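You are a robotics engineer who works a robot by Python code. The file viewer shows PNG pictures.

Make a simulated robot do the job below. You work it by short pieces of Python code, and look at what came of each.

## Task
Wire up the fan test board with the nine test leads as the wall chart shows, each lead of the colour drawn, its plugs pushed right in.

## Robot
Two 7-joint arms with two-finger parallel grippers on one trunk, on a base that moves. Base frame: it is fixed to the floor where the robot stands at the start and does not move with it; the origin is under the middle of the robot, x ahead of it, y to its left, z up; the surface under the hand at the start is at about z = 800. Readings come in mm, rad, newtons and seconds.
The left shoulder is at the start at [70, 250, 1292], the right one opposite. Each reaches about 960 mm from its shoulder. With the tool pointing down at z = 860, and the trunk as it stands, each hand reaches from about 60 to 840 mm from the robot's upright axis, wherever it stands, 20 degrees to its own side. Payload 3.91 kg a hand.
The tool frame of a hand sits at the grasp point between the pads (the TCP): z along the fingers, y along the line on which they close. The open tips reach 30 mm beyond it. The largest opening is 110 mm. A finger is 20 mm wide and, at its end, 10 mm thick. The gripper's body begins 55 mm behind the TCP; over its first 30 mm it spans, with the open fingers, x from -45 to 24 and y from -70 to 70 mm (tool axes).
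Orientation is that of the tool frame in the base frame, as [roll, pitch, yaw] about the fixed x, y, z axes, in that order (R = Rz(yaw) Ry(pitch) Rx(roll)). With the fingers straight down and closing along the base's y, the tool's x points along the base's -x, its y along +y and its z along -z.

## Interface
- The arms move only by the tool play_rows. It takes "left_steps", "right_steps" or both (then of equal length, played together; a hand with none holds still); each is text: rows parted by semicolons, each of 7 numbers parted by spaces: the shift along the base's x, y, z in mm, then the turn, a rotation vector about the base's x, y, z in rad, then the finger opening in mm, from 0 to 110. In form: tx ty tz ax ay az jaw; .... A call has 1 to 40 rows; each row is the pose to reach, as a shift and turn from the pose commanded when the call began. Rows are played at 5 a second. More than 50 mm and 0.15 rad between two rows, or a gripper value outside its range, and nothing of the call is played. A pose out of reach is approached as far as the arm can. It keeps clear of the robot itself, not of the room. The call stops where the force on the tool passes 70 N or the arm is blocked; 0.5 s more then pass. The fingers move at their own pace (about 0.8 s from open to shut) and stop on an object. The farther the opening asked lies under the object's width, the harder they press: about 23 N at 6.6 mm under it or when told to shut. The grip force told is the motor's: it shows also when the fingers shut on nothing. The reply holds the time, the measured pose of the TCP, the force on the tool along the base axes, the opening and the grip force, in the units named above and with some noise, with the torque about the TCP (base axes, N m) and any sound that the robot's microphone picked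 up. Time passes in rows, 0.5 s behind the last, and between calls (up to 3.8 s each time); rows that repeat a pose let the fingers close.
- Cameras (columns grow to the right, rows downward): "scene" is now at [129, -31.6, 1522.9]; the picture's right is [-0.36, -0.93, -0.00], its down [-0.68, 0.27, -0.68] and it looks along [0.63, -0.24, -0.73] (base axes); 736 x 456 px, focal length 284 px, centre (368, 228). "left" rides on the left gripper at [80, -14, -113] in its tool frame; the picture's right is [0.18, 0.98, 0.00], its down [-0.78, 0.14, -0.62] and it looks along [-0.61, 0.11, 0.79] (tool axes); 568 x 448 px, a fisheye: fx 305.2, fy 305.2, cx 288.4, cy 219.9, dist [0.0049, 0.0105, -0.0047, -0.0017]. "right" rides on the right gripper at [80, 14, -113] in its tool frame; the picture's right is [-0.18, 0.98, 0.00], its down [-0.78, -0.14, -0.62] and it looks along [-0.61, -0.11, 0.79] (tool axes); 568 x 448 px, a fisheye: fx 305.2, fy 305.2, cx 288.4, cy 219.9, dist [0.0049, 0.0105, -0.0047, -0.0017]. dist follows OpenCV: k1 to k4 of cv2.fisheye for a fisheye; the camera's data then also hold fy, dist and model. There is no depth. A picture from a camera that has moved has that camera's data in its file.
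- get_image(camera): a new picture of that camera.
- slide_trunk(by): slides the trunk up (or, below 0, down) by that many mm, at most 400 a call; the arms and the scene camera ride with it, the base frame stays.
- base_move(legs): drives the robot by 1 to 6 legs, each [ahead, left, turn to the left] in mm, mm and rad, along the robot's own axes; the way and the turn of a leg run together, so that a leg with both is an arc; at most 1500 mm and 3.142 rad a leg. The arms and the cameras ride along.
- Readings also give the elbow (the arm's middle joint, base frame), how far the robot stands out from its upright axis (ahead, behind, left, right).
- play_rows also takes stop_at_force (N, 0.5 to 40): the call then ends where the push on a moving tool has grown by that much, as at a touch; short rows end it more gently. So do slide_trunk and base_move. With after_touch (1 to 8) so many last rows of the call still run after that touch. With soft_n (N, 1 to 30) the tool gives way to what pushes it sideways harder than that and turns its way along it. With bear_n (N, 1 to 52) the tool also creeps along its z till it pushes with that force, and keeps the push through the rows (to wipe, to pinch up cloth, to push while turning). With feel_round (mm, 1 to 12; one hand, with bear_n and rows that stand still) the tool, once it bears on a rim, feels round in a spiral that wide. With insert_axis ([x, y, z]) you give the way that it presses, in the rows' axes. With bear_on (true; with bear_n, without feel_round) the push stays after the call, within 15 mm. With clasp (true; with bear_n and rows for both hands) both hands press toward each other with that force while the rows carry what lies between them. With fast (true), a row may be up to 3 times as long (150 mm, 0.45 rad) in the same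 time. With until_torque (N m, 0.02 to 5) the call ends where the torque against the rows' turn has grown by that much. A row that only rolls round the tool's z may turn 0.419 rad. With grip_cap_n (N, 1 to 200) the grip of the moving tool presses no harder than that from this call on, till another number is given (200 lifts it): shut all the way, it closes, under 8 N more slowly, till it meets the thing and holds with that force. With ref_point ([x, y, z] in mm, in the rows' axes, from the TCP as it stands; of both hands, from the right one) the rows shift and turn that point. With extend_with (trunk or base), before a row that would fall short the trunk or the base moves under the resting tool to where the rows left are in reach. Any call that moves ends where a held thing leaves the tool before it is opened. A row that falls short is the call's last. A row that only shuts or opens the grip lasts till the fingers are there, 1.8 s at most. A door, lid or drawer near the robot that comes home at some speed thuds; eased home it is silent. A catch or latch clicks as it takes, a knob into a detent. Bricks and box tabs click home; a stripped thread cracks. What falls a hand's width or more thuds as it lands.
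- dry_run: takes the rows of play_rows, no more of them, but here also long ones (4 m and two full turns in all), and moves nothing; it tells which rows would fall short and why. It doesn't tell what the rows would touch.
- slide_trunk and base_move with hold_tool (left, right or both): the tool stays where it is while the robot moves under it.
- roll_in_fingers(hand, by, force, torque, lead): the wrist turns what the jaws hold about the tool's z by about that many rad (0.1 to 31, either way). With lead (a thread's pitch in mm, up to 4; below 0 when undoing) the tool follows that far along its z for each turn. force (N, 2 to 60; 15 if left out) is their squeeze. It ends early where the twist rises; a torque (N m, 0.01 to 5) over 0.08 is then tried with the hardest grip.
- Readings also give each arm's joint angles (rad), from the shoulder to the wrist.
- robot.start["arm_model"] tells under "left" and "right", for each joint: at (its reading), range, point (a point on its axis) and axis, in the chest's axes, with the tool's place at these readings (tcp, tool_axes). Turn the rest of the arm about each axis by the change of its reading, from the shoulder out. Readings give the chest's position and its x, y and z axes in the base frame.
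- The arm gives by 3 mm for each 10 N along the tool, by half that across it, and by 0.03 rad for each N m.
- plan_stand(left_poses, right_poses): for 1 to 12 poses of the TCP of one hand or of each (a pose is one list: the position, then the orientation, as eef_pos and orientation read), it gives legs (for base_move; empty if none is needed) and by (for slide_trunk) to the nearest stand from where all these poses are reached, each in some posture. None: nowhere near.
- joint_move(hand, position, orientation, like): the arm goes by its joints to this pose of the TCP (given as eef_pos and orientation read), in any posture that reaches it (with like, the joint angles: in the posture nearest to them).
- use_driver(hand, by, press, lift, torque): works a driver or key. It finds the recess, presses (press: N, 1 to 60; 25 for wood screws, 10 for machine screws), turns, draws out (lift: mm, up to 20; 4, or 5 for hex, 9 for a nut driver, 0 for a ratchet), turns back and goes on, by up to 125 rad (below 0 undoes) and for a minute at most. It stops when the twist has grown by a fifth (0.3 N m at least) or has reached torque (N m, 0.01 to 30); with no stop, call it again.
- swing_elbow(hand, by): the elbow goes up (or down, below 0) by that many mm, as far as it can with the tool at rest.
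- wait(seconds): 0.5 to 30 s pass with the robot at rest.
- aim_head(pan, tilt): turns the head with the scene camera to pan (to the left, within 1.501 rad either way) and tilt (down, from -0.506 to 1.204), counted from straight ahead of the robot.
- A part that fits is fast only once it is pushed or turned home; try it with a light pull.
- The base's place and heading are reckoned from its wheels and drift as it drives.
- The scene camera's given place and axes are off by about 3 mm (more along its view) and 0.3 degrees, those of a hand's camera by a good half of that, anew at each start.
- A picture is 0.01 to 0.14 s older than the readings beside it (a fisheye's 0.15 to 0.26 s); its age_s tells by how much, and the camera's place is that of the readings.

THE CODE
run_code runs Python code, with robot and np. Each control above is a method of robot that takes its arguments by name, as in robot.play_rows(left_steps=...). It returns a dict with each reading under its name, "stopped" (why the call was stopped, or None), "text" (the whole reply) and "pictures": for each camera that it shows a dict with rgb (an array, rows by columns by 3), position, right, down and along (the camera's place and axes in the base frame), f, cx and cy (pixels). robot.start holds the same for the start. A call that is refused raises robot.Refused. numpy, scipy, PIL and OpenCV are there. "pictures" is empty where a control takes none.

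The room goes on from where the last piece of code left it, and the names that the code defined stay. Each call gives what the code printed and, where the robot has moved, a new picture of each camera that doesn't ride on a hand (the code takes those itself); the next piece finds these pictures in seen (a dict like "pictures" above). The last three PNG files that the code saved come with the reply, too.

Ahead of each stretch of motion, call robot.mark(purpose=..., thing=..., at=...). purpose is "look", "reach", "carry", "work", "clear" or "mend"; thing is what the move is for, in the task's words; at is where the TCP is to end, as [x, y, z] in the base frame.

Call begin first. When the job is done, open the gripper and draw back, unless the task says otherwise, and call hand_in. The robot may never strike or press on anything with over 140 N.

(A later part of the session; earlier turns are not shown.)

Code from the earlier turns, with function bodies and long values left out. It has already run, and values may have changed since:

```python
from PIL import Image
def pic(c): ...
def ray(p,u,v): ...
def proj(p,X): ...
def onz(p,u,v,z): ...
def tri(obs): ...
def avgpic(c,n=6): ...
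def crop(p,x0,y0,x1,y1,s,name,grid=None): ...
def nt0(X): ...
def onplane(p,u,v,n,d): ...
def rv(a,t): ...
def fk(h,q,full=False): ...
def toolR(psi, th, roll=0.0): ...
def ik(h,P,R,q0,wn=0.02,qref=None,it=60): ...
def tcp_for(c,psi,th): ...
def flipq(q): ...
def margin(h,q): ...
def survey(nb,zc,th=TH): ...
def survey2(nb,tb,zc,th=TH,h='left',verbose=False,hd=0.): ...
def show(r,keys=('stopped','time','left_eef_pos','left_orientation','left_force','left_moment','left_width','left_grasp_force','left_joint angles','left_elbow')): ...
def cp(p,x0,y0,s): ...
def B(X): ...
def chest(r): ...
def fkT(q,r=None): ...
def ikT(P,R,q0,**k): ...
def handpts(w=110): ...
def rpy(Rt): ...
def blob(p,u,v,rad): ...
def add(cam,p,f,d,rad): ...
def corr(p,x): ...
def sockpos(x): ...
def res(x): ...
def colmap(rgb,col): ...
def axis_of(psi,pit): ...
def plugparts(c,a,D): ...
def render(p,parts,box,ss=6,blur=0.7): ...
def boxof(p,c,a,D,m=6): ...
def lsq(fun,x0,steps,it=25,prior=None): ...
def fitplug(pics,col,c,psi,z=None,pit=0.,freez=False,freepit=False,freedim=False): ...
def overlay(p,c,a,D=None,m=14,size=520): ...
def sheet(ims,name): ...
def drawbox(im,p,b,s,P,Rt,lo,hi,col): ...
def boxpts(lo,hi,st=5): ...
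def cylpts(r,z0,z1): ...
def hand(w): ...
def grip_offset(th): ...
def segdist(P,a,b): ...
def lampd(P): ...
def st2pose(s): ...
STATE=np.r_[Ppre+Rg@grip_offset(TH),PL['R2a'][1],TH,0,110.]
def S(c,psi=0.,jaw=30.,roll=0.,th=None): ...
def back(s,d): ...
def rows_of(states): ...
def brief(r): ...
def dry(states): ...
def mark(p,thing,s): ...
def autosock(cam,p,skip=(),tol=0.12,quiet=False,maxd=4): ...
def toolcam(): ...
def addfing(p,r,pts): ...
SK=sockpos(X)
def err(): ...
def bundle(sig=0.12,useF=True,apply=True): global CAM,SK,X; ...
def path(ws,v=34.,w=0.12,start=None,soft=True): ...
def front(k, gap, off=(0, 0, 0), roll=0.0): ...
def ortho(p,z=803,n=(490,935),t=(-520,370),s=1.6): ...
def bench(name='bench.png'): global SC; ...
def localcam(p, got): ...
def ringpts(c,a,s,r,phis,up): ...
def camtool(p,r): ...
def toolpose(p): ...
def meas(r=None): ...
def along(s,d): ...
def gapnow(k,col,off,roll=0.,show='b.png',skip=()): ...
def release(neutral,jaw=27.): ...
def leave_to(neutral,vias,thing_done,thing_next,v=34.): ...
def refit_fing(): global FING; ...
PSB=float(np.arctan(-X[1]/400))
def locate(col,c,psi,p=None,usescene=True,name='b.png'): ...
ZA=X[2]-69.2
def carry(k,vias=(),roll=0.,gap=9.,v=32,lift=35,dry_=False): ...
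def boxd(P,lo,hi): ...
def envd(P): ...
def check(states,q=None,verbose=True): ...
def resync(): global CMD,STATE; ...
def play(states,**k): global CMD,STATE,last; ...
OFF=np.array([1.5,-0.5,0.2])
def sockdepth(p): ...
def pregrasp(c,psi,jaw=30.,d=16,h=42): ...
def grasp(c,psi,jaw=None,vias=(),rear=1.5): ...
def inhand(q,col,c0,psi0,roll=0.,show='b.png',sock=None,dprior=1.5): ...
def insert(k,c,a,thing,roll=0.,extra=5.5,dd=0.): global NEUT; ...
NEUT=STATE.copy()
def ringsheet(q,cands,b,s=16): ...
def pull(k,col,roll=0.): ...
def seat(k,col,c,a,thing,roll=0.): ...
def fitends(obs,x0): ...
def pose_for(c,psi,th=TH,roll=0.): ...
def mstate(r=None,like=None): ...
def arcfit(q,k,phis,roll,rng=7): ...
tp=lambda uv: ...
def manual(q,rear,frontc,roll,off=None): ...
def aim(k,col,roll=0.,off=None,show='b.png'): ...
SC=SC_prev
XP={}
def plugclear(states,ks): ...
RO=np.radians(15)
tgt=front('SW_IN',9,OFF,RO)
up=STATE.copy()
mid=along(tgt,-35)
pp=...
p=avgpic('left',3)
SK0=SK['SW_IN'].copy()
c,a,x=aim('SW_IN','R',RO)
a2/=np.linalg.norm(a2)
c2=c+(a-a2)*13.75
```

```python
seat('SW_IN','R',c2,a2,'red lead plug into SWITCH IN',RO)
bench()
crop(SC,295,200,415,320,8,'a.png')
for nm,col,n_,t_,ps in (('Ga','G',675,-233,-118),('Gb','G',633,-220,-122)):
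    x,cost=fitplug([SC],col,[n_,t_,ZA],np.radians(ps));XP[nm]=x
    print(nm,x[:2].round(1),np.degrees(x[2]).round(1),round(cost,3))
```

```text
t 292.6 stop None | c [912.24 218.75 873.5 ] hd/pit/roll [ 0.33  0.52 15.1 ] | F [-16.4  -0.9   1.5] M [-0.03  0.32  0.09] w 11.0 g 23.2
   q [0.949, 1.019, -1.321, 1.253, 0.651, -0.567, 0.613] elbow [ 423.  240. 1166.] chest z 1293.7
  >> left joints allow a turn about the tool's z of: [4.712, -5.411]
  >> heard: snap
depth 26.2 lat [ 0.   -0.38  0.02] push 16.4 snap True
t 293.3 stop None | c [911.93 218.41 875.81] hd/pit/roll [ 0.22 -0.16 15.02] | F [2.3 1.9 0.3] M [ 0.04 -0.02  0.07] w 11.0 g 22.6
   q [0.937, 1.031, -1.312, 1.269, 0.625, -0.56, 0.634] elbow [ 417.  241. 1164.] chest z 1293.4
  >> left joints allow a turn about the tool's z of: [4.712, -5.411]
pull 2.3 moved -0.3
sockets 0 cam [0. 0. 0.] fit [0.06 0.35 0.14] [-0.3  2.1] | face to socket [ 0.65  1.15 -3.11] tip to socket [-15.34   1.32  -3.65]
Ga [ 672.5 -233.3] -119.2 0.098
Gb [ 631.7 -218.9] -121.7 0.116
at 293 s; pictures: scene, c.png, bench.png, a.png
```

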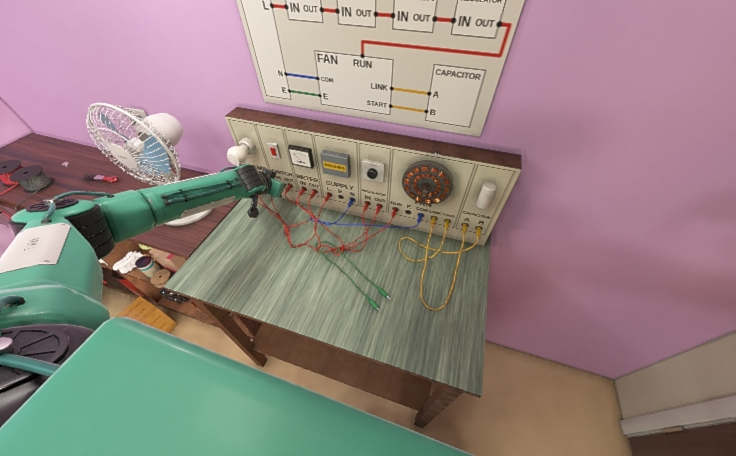

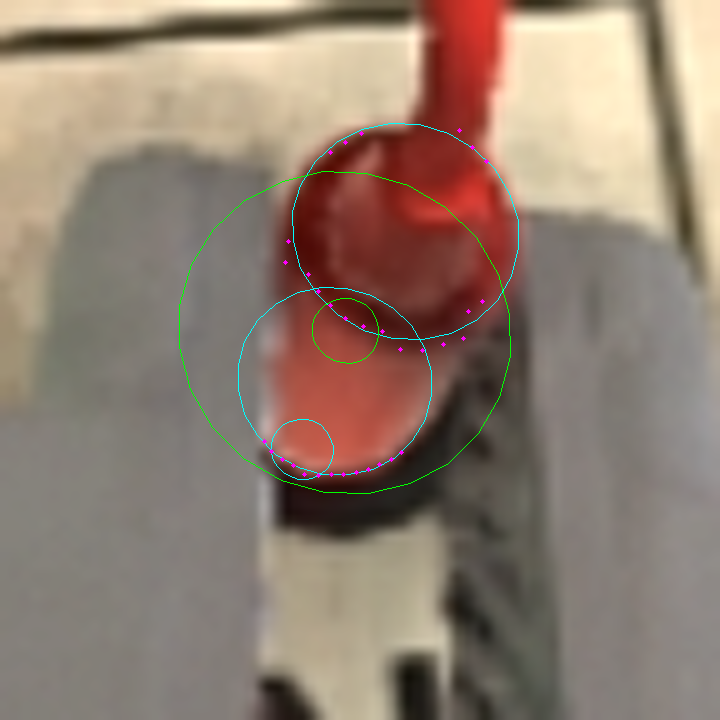

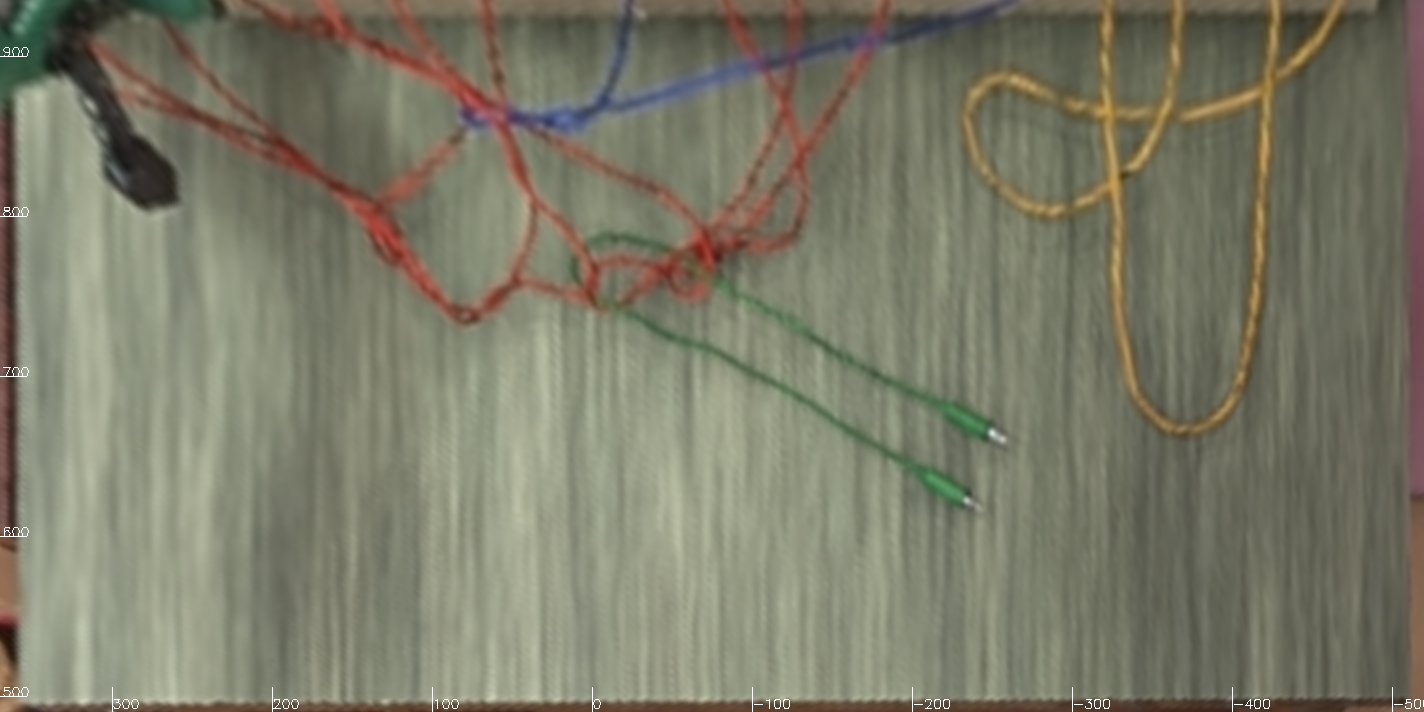

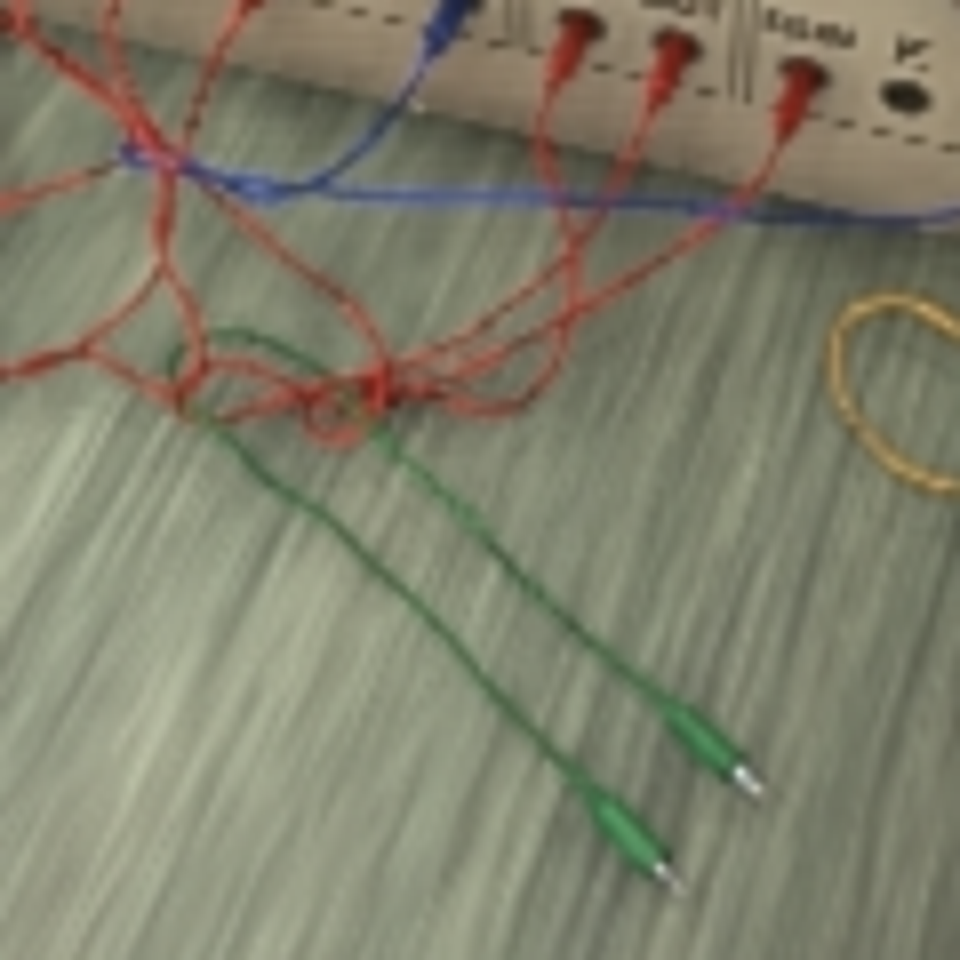

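```python
x=XP['Ga'];pre=pregrasp(x,x[2],28)
rel,b=release(NEUT,24);out=back(b,45)
vias=[S([800,125,920],np.radians(-14),28,roll=0.15),S([745,-40,918],x[2]*0.55,28),S([692,-185,888],x[2]*0.93,28),pre]
pp=rel+path([out]+vias,v=[20,32,36,36,34],start=b)
print(len(pp));check(pp);print(plugclear(pp,['LAMP_OUT','SW_OUT','MET_IN','MET_OUT']))
dry(pp)
mark('reach','green lead plug (for FAN E)',pre)
play(pp)
Lp=avgpic('left',4);Image.fromarray(Lp['rgb']).resize((1136,896),Image.BICUBIC).save('a.png')
cc,ps=locate('G',x,x[2],Lp)
```

```text
27
clear {'board': (43, 'hand', 1), 'wall': (115, 'hand', 1), 'table': (70, 'hand', 26), 'parts': (24, 'hand', 1), 'stator': (119, 'wrist', 26), 'lamp': (19, 'hand', 3), 'deskfan': (159, 'wrist', 2)} 
  joint margin 0.70 j4 err 0.0 q end [ 0.955  0.71  -1.4    1.48   1.948 -1.176 -1.568] elbow [ 495.  155. 1113.]
{'LAMP_OUT': 45, 'SW_OUT': 22, 'MET_IN': 55, 'MET_OUT': 84}
27 rows: every row is in reach
t 299.9 stop None | c [ 680.83 -219.51  846.9 ] hd/pit/roll [-119.36    0.1     0.09] | F [-0.   0.7  0. ] M [ 0.02 -0.02  0.03] w 27.1 g 0.2
   q [1.028, 0.73, -1.511, 1.496, 2.021, -1.121, -1.595] elbow [ 503.  157. 1134.] chest z 1292.6
  >> left joints allow a turn about the tool's z of: [1.396, -5.061]
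hand cam [ 671.584 -235.266] -118.5 0.187
scene    [ 672.622 -233.259] -119.2 0.132
at 300 s; pictures: scene, a.png, b.png
```

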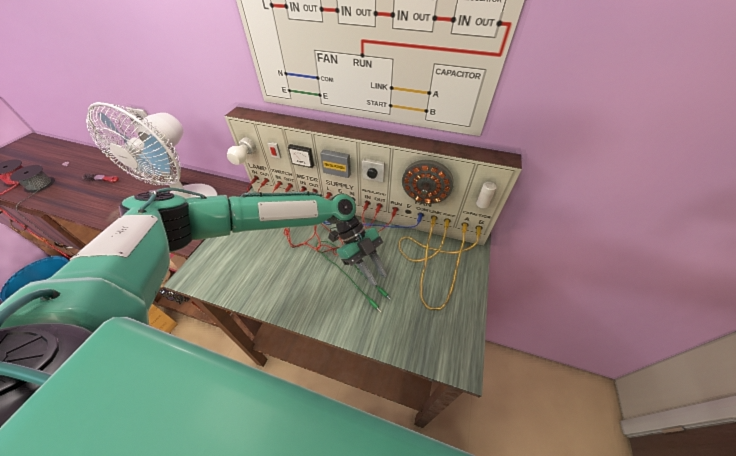

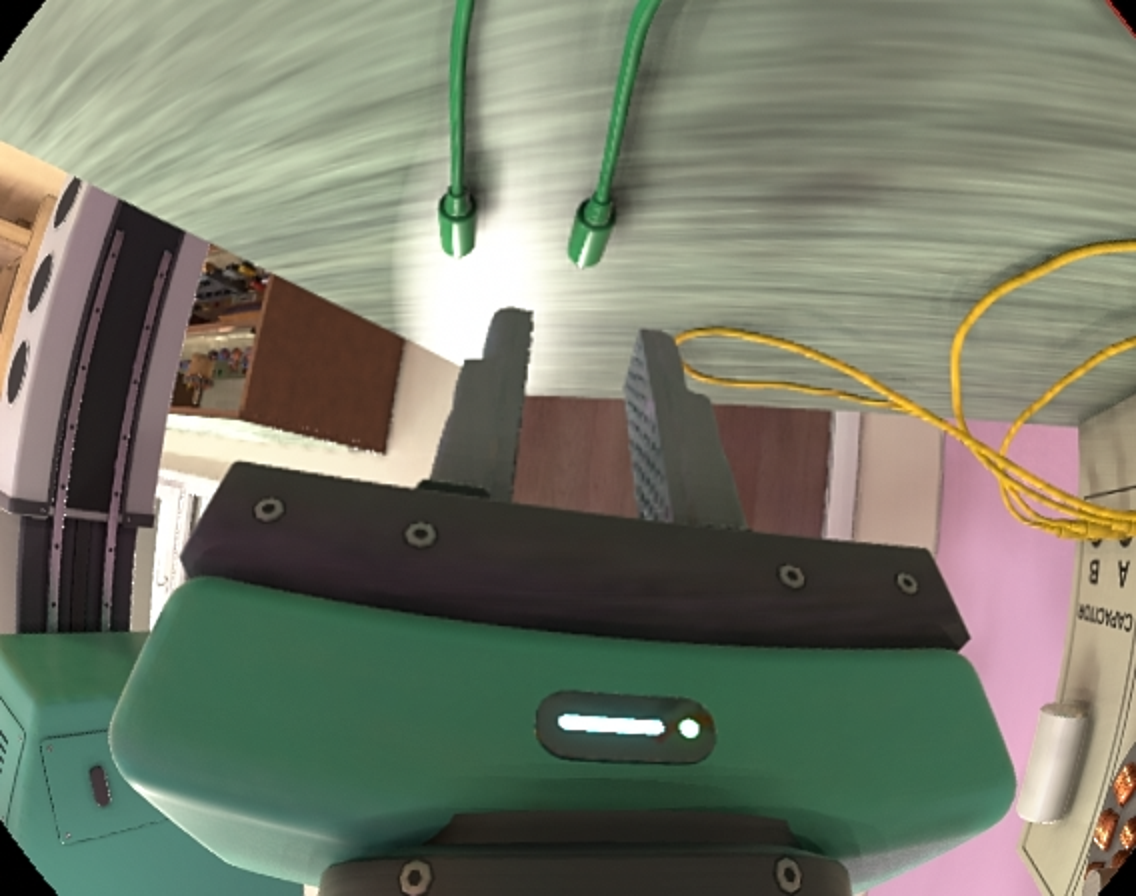

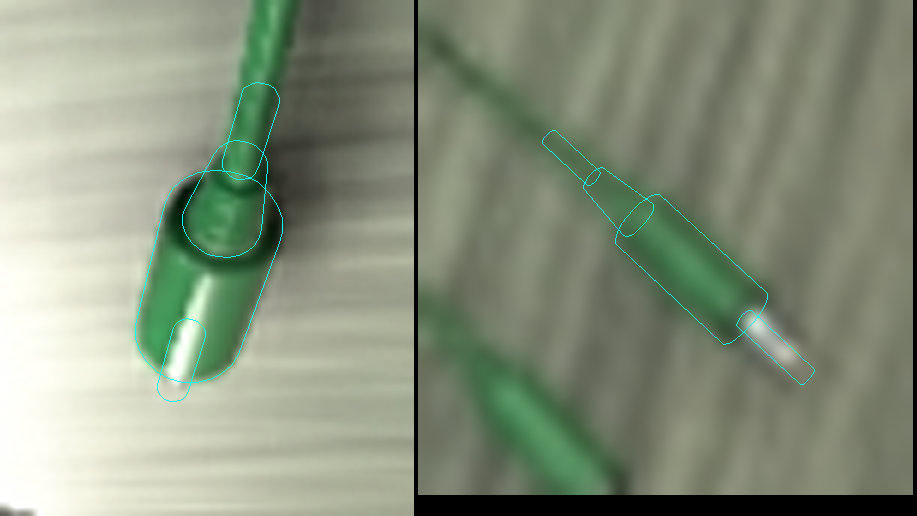

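```python
r=grasp([671.9,-234.6],np.radians(-118.7))
assert 10.5<r['left_width']<11.9
tgt=front('FE',9,OFF);up=STATE.copy();up[2]+=35;mid=along(tgt,-25);mid[2]+=12
pp=path([up,S([715,-252,888],np.radians(-82),0),S([812,-245,900],np.radians(-16),0),mid,tgt],v=[22,32,34,26,14])
print(len(pp));check(pp+[along(tgt,30)]);print(plugclear(pp+[along(tgt,30)],['RUN','COM','REG_OUT','REG_IN']))
```

```text
t 301.6 stop None | c [ 672.1  -234.04  805.86] hd/pit/roll [-118.84    0.06   -0.06] | F [-0.5  0.3  0. ] M [ 0.02 -0.   -0.01] w 10.8 g 23.1
   q [0.963, 0.679, -1.513, 1.438, 1.99, -1.077, -1.623] elbow [ 503.  142. 1113.] chest z 1292.6
  >> left joints allow a turn about the tool's z of: [1.396, -5.061]
27
clear {'board': (35, 'hand', 27), 'wall': (107, 'hand', 27), 'table': (36, 'hand', 0), 'parts': (63, 'hand', 27), 'stator': (14, 'hand', 27), 'lamp': (264, 'fore', 1), 'deskfan': (246, 'upper', 10)} 
  joint margin 0.62 j4 err 0.0 q end [ 0.843  0.378 -1.139  1.412  0.23  -1.107  1.062] elbow [ 522.   39. 1047.]
{'RUN': 30, 'COM': 31, 'REG_OUT': 63, 'REG_IN': 99}
at 302 s; pictures: scene
```

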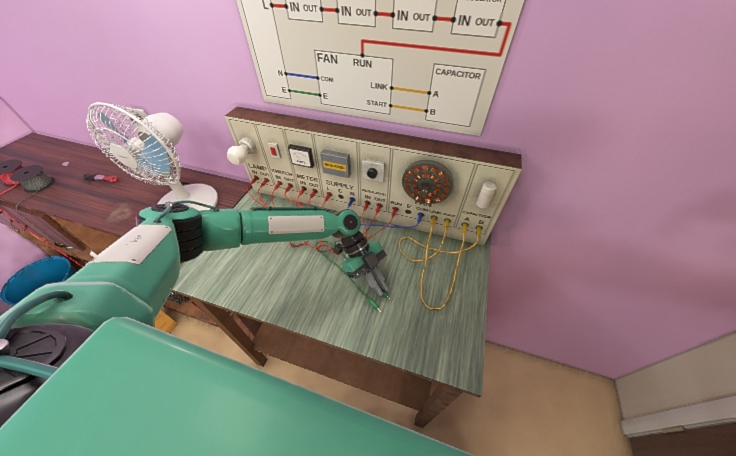

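```python
mark('carry','green lead plug to FAN E',tgt)
play(pp)
bench()
p=avgpic('left',3);Image.fromarray(p['rgb']).resize((1136,896),Image.BICUBIC).save('a.png')
c,a,x=aim('FE','G',0)
```

```text
t 307.1 stop None | c [ 890.2  -239.21  872.63] hd/pit/roll [-0.05 -0.19  0.31] | F [-0.5 -0.1  0.1] M [ 0.01 -0.01 -0.01] w 10.8 g 22.7
   q [0.846, 0.443, -1.215, 1.538, 0.216, -1.15, 1.154] elbow [ 515.   59. 1054.] chest z 1292.5
  >> left joints allow a turn about the tool's z of: [5.236, -2.618]
sockets 0 cam [0. 0. 0.] rim shift [ 0.01 -1.82 -1.23] rms 0.5 | fit [0.35 0.21 1.08] [0.3 0.9] | tip to socket [ 8.54 -1.32 -1.37]
at 307 s; pictures: scene, bench.png, a.png, b.png
```

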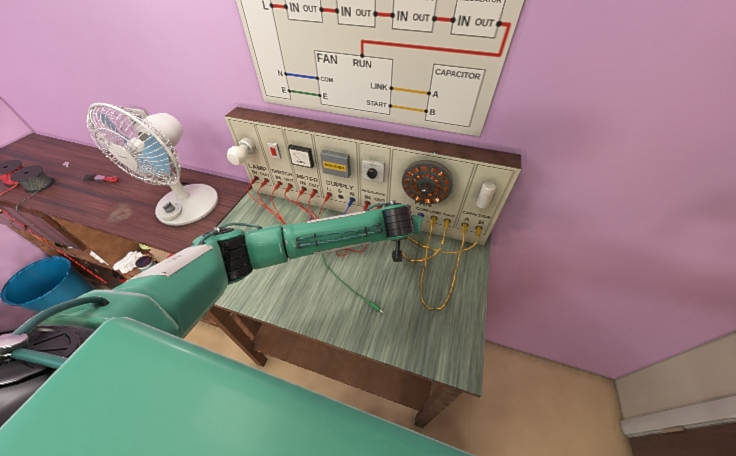

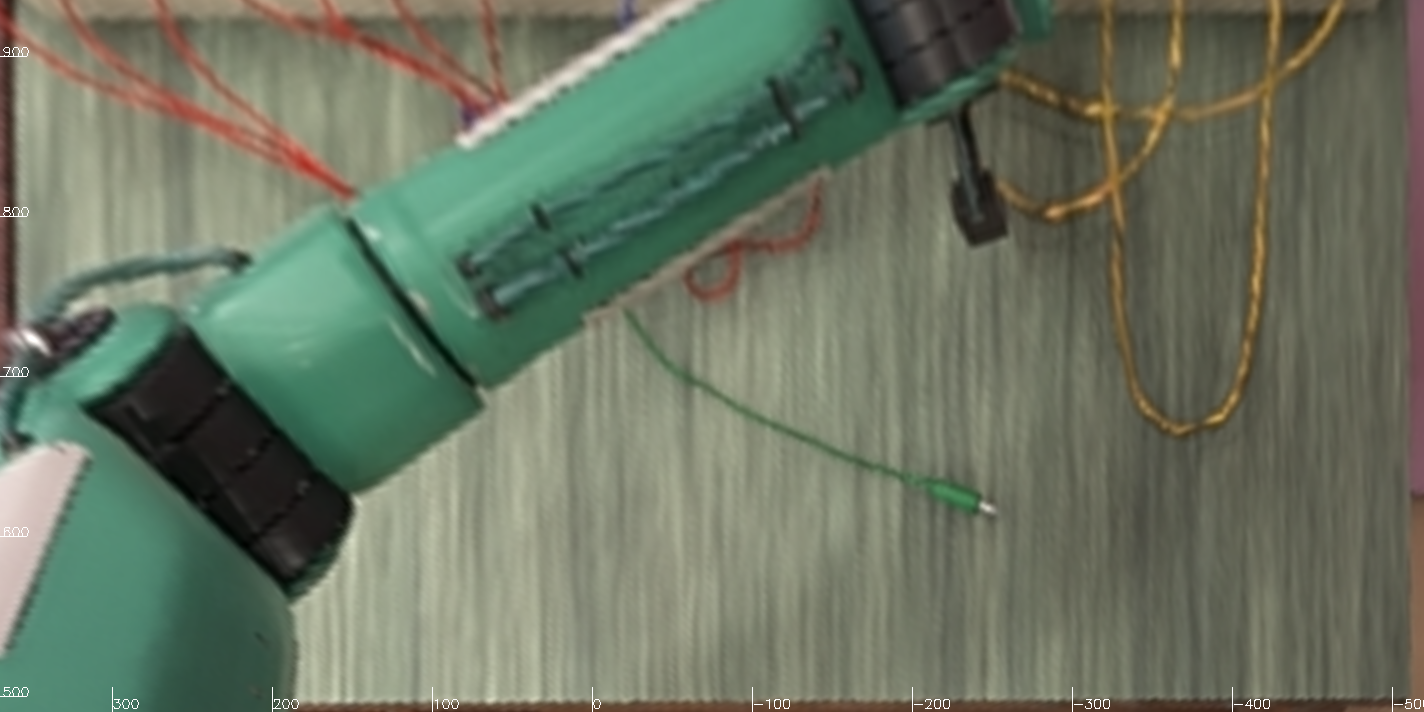

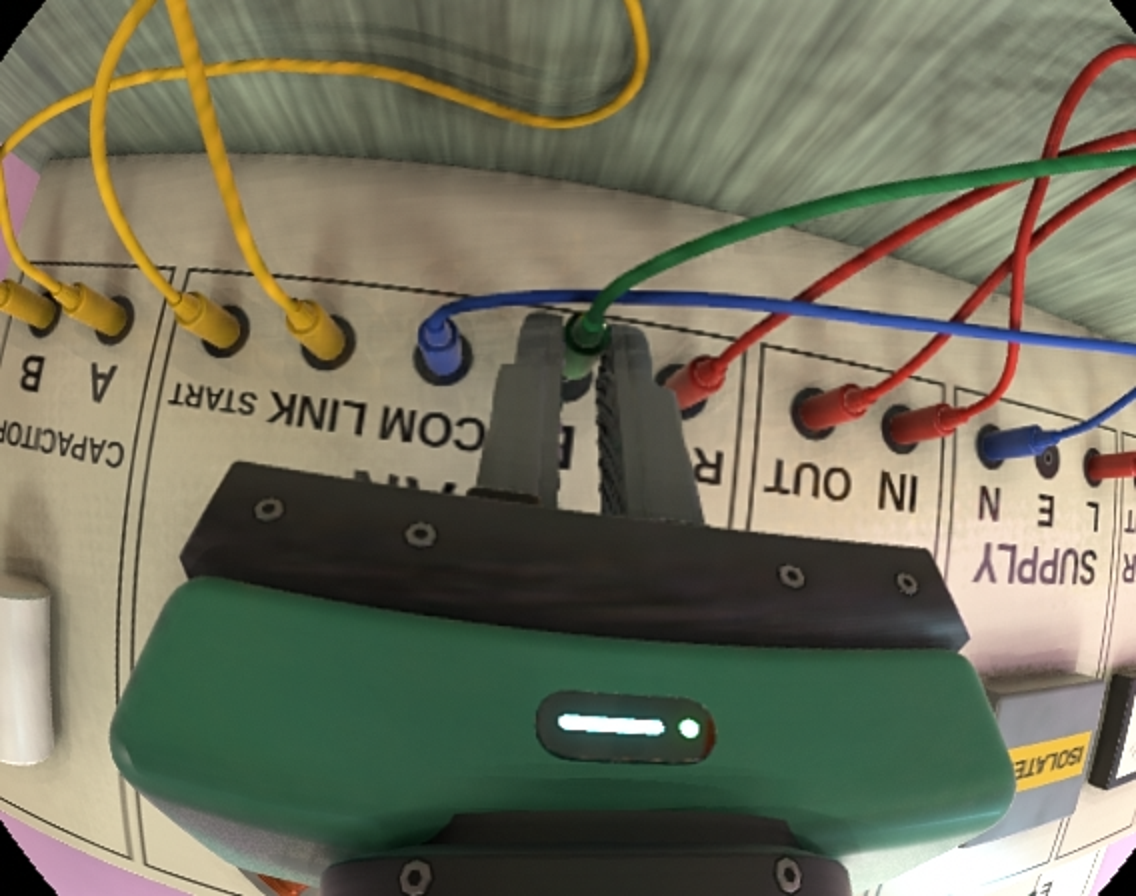

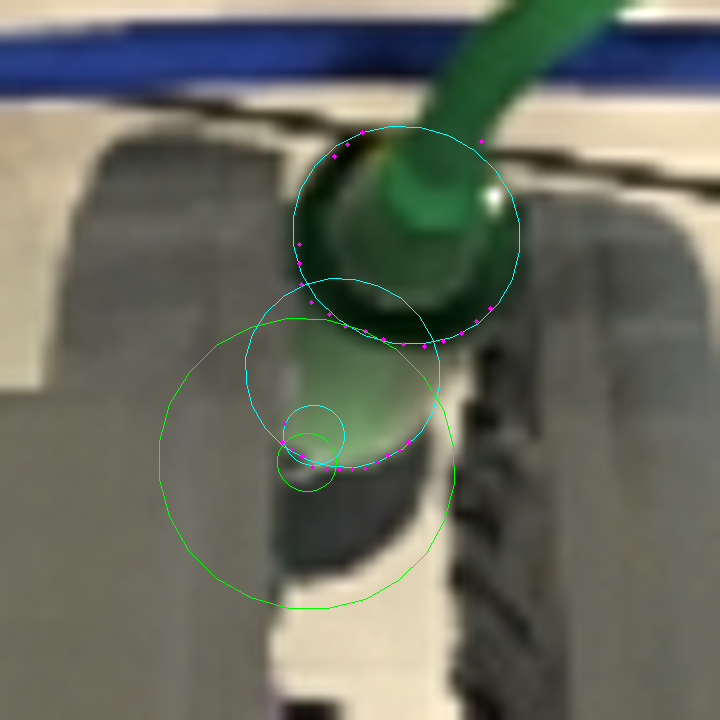

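```python
SKFE=SK['FE'].copy();SK['FE']=SKFE+[0,-1.7,-1.7]
c,a,x=aim('FE','G',0)
```

```text
sockets 0 cam [0. 0. 0.] rim shift [ 0.   -0.27  0.57] rms 0.5 | fit [0.21 0.22 1.1 ] [0.3 0.9] | tip to socket [ 8.67 -1.48 -1.27]
at 307 s; pictures: b.png
```

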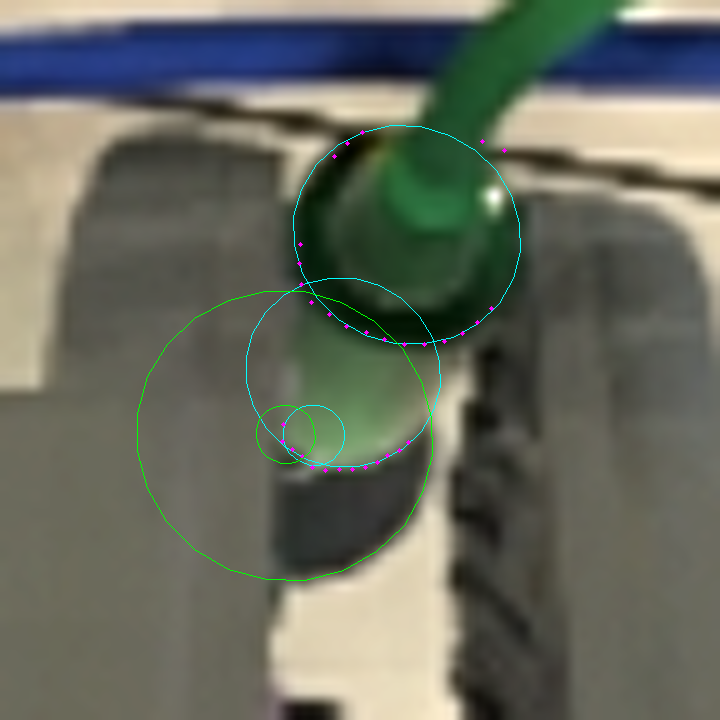

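```python
c2=c+np.array([0,-0.27,0.57])*0.7
print(SK['FE']-c2-a*29.75)
seat('FE','G',c2,a,'green lead plug into FAN E')
bench()
x,cost=fitplug([SC],'G',[627,-225,ZA],np.radians(-110));XP['Gb']=x;print(x[:2].round(1),np.degrees(x[2]).round(1),round(cost,3))
```

```text
[ 8.668 -1.287 -1.666]
t 309.2 stop None | c [ 913.25 -239.59  873.04] hd/pit/roll [0.4  0.33 0.34] | F [-15.7   4.8   3.3] M [0.06 0.21 0.15] w 10.8 g 23.7
   q [0.873, 0.401, -1.201, 1.438, 0.248, -1.117, 1.112] elbow [ 525.   47. 1060.] chest z 1293.3
  >> left joints allow a turn about the tool's z of: [5.061, -2.793]
  >> heard: snap
depth 24.7 lat [ 0.01 -1.23 -1.17] push 15.7 snap True
t 310.0 stop None | c [ 913.4  -239.51  872.62] hd/pit/roll [ 0.18 -0.38  0.2 ] | F [ 3.5  1.4 -0.3] M [ 0.02 -0.07  0.07] w 10.6 g 22.7
   q [0.874, 0.414, -1.215, 1.457, 0.237, -1.112, 1.133] elbow [ 528.   52. 1062.] chest z 1292.7
  >> left joints allow a turn about the tool's z of: [5.061, -2.618]
pull 3.6 moved 0.15
sockets 0 cam [0. 0. 0.] fit [0.55 0.41 1.08] [0.6 1.4] | face to socket [ 1.13 -1.16 -1.66] tip to socket [-14.86  -1.38  -2.04]
[ 622.6 -230.9] -106.5 0.064
at 310 s; pictures: scene, c.png, bench.png
```

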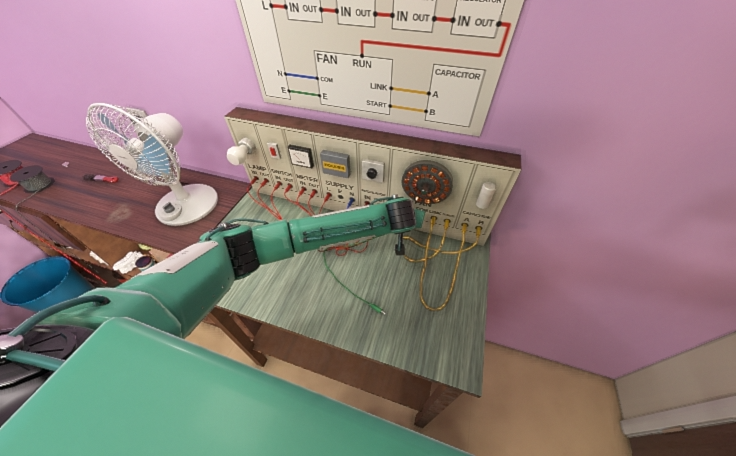

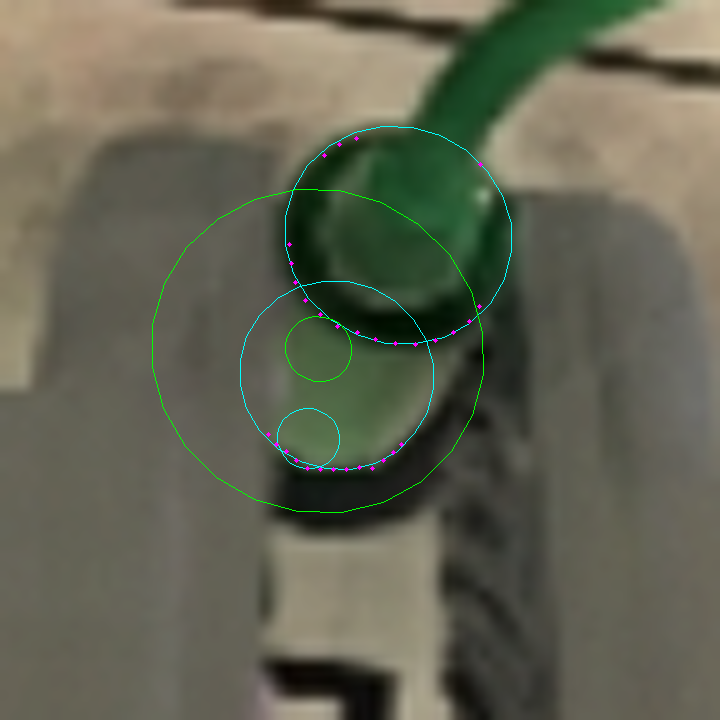

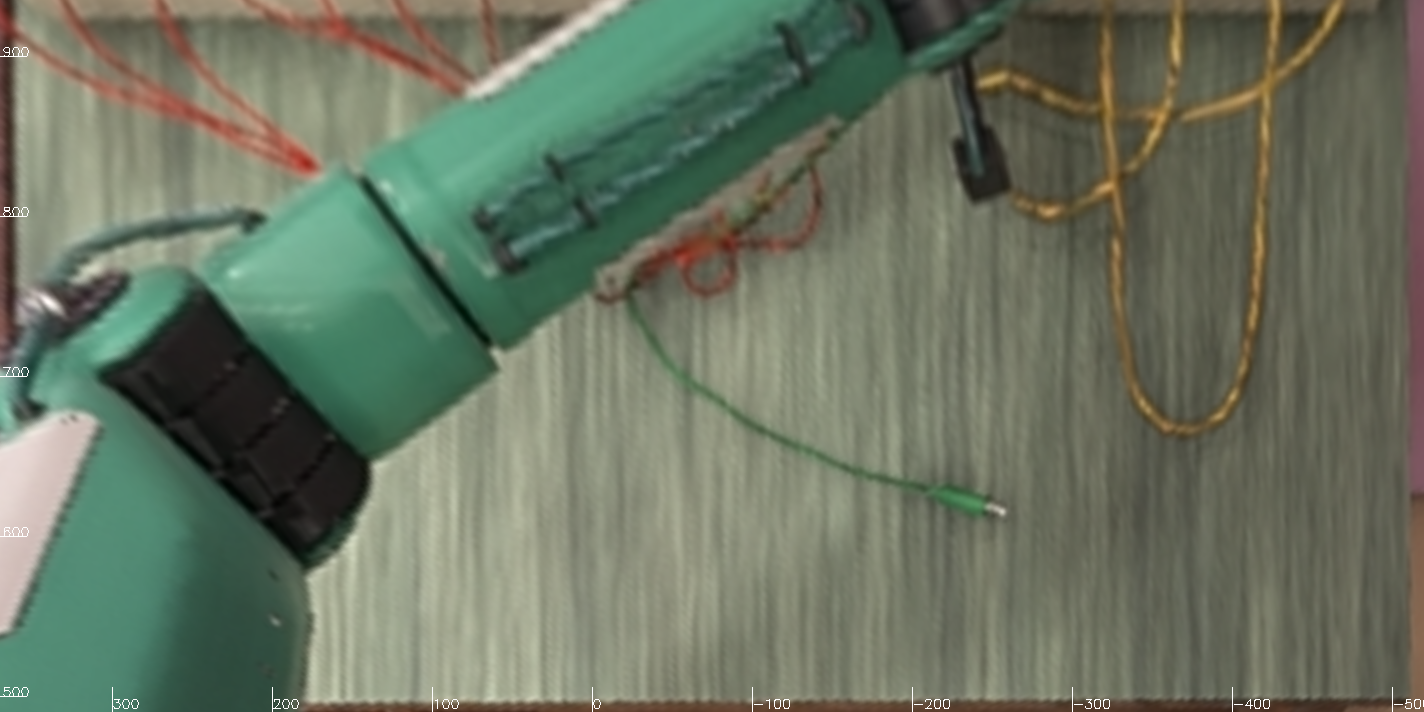

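```python
SK['FE']=SKFE
x=XP['Gb'];pre=pregrasp(x,x[2],28)
rel,b=release(NEUT,25);out=back(b,42)
vias=[S([770,-230,912],x[2]*0.36,28),S([655,-212,885],x[2]*0.88,28),pre]
pp=rel+path([out]+vias,v=[20,34,34,34],start=b)
print(len(pp));check(pp);print(plugclear(pp,['RUN','COM','REG_OUT']))
mark('reach','green lead plug (for SUPPLY E)',pre)
play(pp)
Lp=avgpic('left',4);Image.fromarray(Lp['rgb']).resize((1136,896),Image.BICUBIC).save('a.png')
cc,ps=locate('G',x,x[2],Lp)
```

```text
25
clear {'board': (42, 'hand', 1), 'wall': (114, 'hand', 1), 'table': (70, 'hand', 24), 'parts': (67, 'hand', 0), 'stator': (20, 'hand', 0), 'lamp': (282, 'fore', 21), 'deskfan': (244, 'upper', 17)} 
  joint margin 0.57 j4 err 0.0 q end [ 0.957  0.88  -1.529  1.754  1.908 -0.864 -1.338] elbow [ 457.  203. 1137.]
{'RUN': 31, 'COM': 31, 'REG_OUT': 65}
t 315.5 stop None | c [ 626.08 -213.78  847.26] hd/pit/roll [-106.37   -0.38   -0.07] | F [0.4 0.3 0.1] M [ 0.04 -0.04 -0.03] w 27.7 g 0.1
   q [1.0, 0.89, -1.59, 1.765, 1.948, -0.829, -1.358] elbow [ 462.  204. 1148.] chest z 1291.9
  >> left joints allow a turn about the tool's z of: [1.571, -4.887]
hand cam [ 620.628 -231.164] -106.2 0.207
scene    [ 622.734 -230.741] -106.0 0.071
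at 316 s; pictures: scene, a.png, b.png
```

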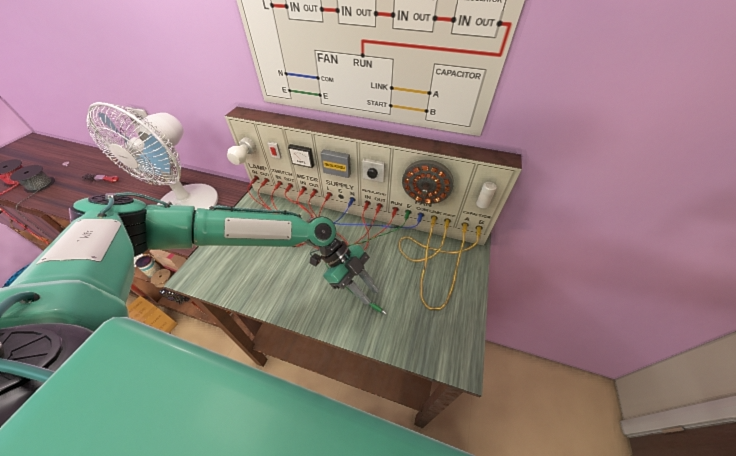

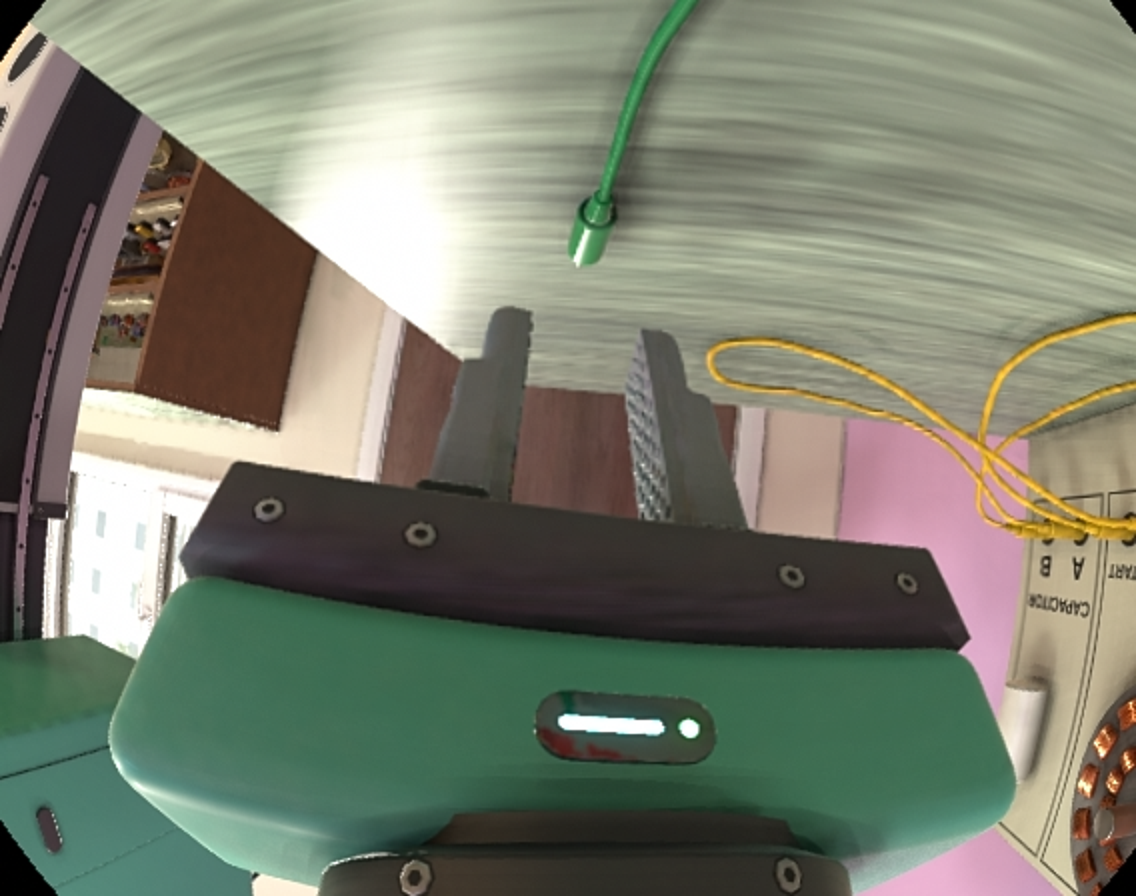

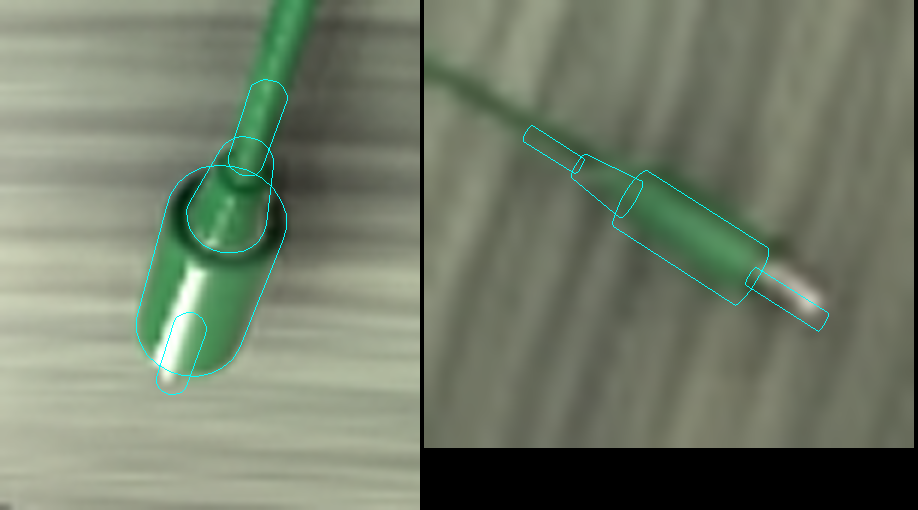

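```python
r=grasp([622.0,-231.3],np.radians(-106.3))
assert 10.4<r['left_width']<11.9
tgt=front('SE',9,OFF);up=STATE.copy();up[2]+=35;mid=along(tgt,-25);mid[2]+=10
pp=path([up,S([665,-165,895],np.radians(-76),0),S([800,-35,905],np.radians(-15),0),mid,tgt],v=[22,32,34,26,14])
print(len(pp));check(pp+[along(tgt,30)]);print(plugclear(pp+[along(tgt,30)],['L','N','REG_IN','MET_OUT']))
mark('carry','green lead plug to SUPPLY E',tgt)
play(pp)
bench()
p=avgpic('left',3);Image.fromarray(p['rgb']).resize((1136,896),Image.BICUBIC).save('a.png')
c,a,x=aim('SE','G',0)
```

```text
t 317.1 stop None | c [ 621.13 -228.78  805.03] hd/pit/roll [-106.39   -0.18    0.05] | F [ 0.3 -0.1 -0.2] M [-0.02  0.02  0.01] w 11.1 g 22.7
   q [0.934, 0.829, -1.593, 1.695, 1.916, -0.787, -1.391] elbow [ 463.  187. 1123.] chest z 1291.9
  >> left joints allow a turn about the tool's z of: [1.571, -4.887]
25
clear {'board': (37, 'hand', 25), 'wall': (109, 'hand', 25), 'table': (36, 'hand', 0), 'parts': (17, 'hand', 25), 'stator': (142, 'hand', 25), 'lamp': (217, 'hand', 25), 'deskfan': (247, 'upper', 3)} 
  joint margin 0.54 j4 err 0.0 q end [ 0.854  0.804 -1.165  1.473  0.5   -0.805  0.916] elbow [ 459.  183. 1107.]
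{'L': 30, 'N': 31, 'REG_IN': 65, 'MET_OUT': 63}
t 322.3 stop None | c [888.26 -11.56 873.76] hd/pit/roll [-0.   -0.02 -0.1 ] | F [-0.5  0.  -0.5] M [ 0.   -0.04 -0.04] w 11.1 g 22.9
   q [0.862, 0.881, -1.241, 1.588, 0.456, -0.806, 1.03] elbow [ 443.  201. 1124.] chest z 1294.3
  >> left joints allow a turn about the tool's z of: [5.061, -3.316]
sockets 0 cam [0. 0. 0.] rim shift [ 0.   -0.53 -0.44] rms 0.09 | fit [0.06 0.1  1.58] [-0.4  1.3] | tip to socket [ 9.41  0.47 -2.29]
at 322 s; pictures: scene, bench.png, a.png, b.png
```

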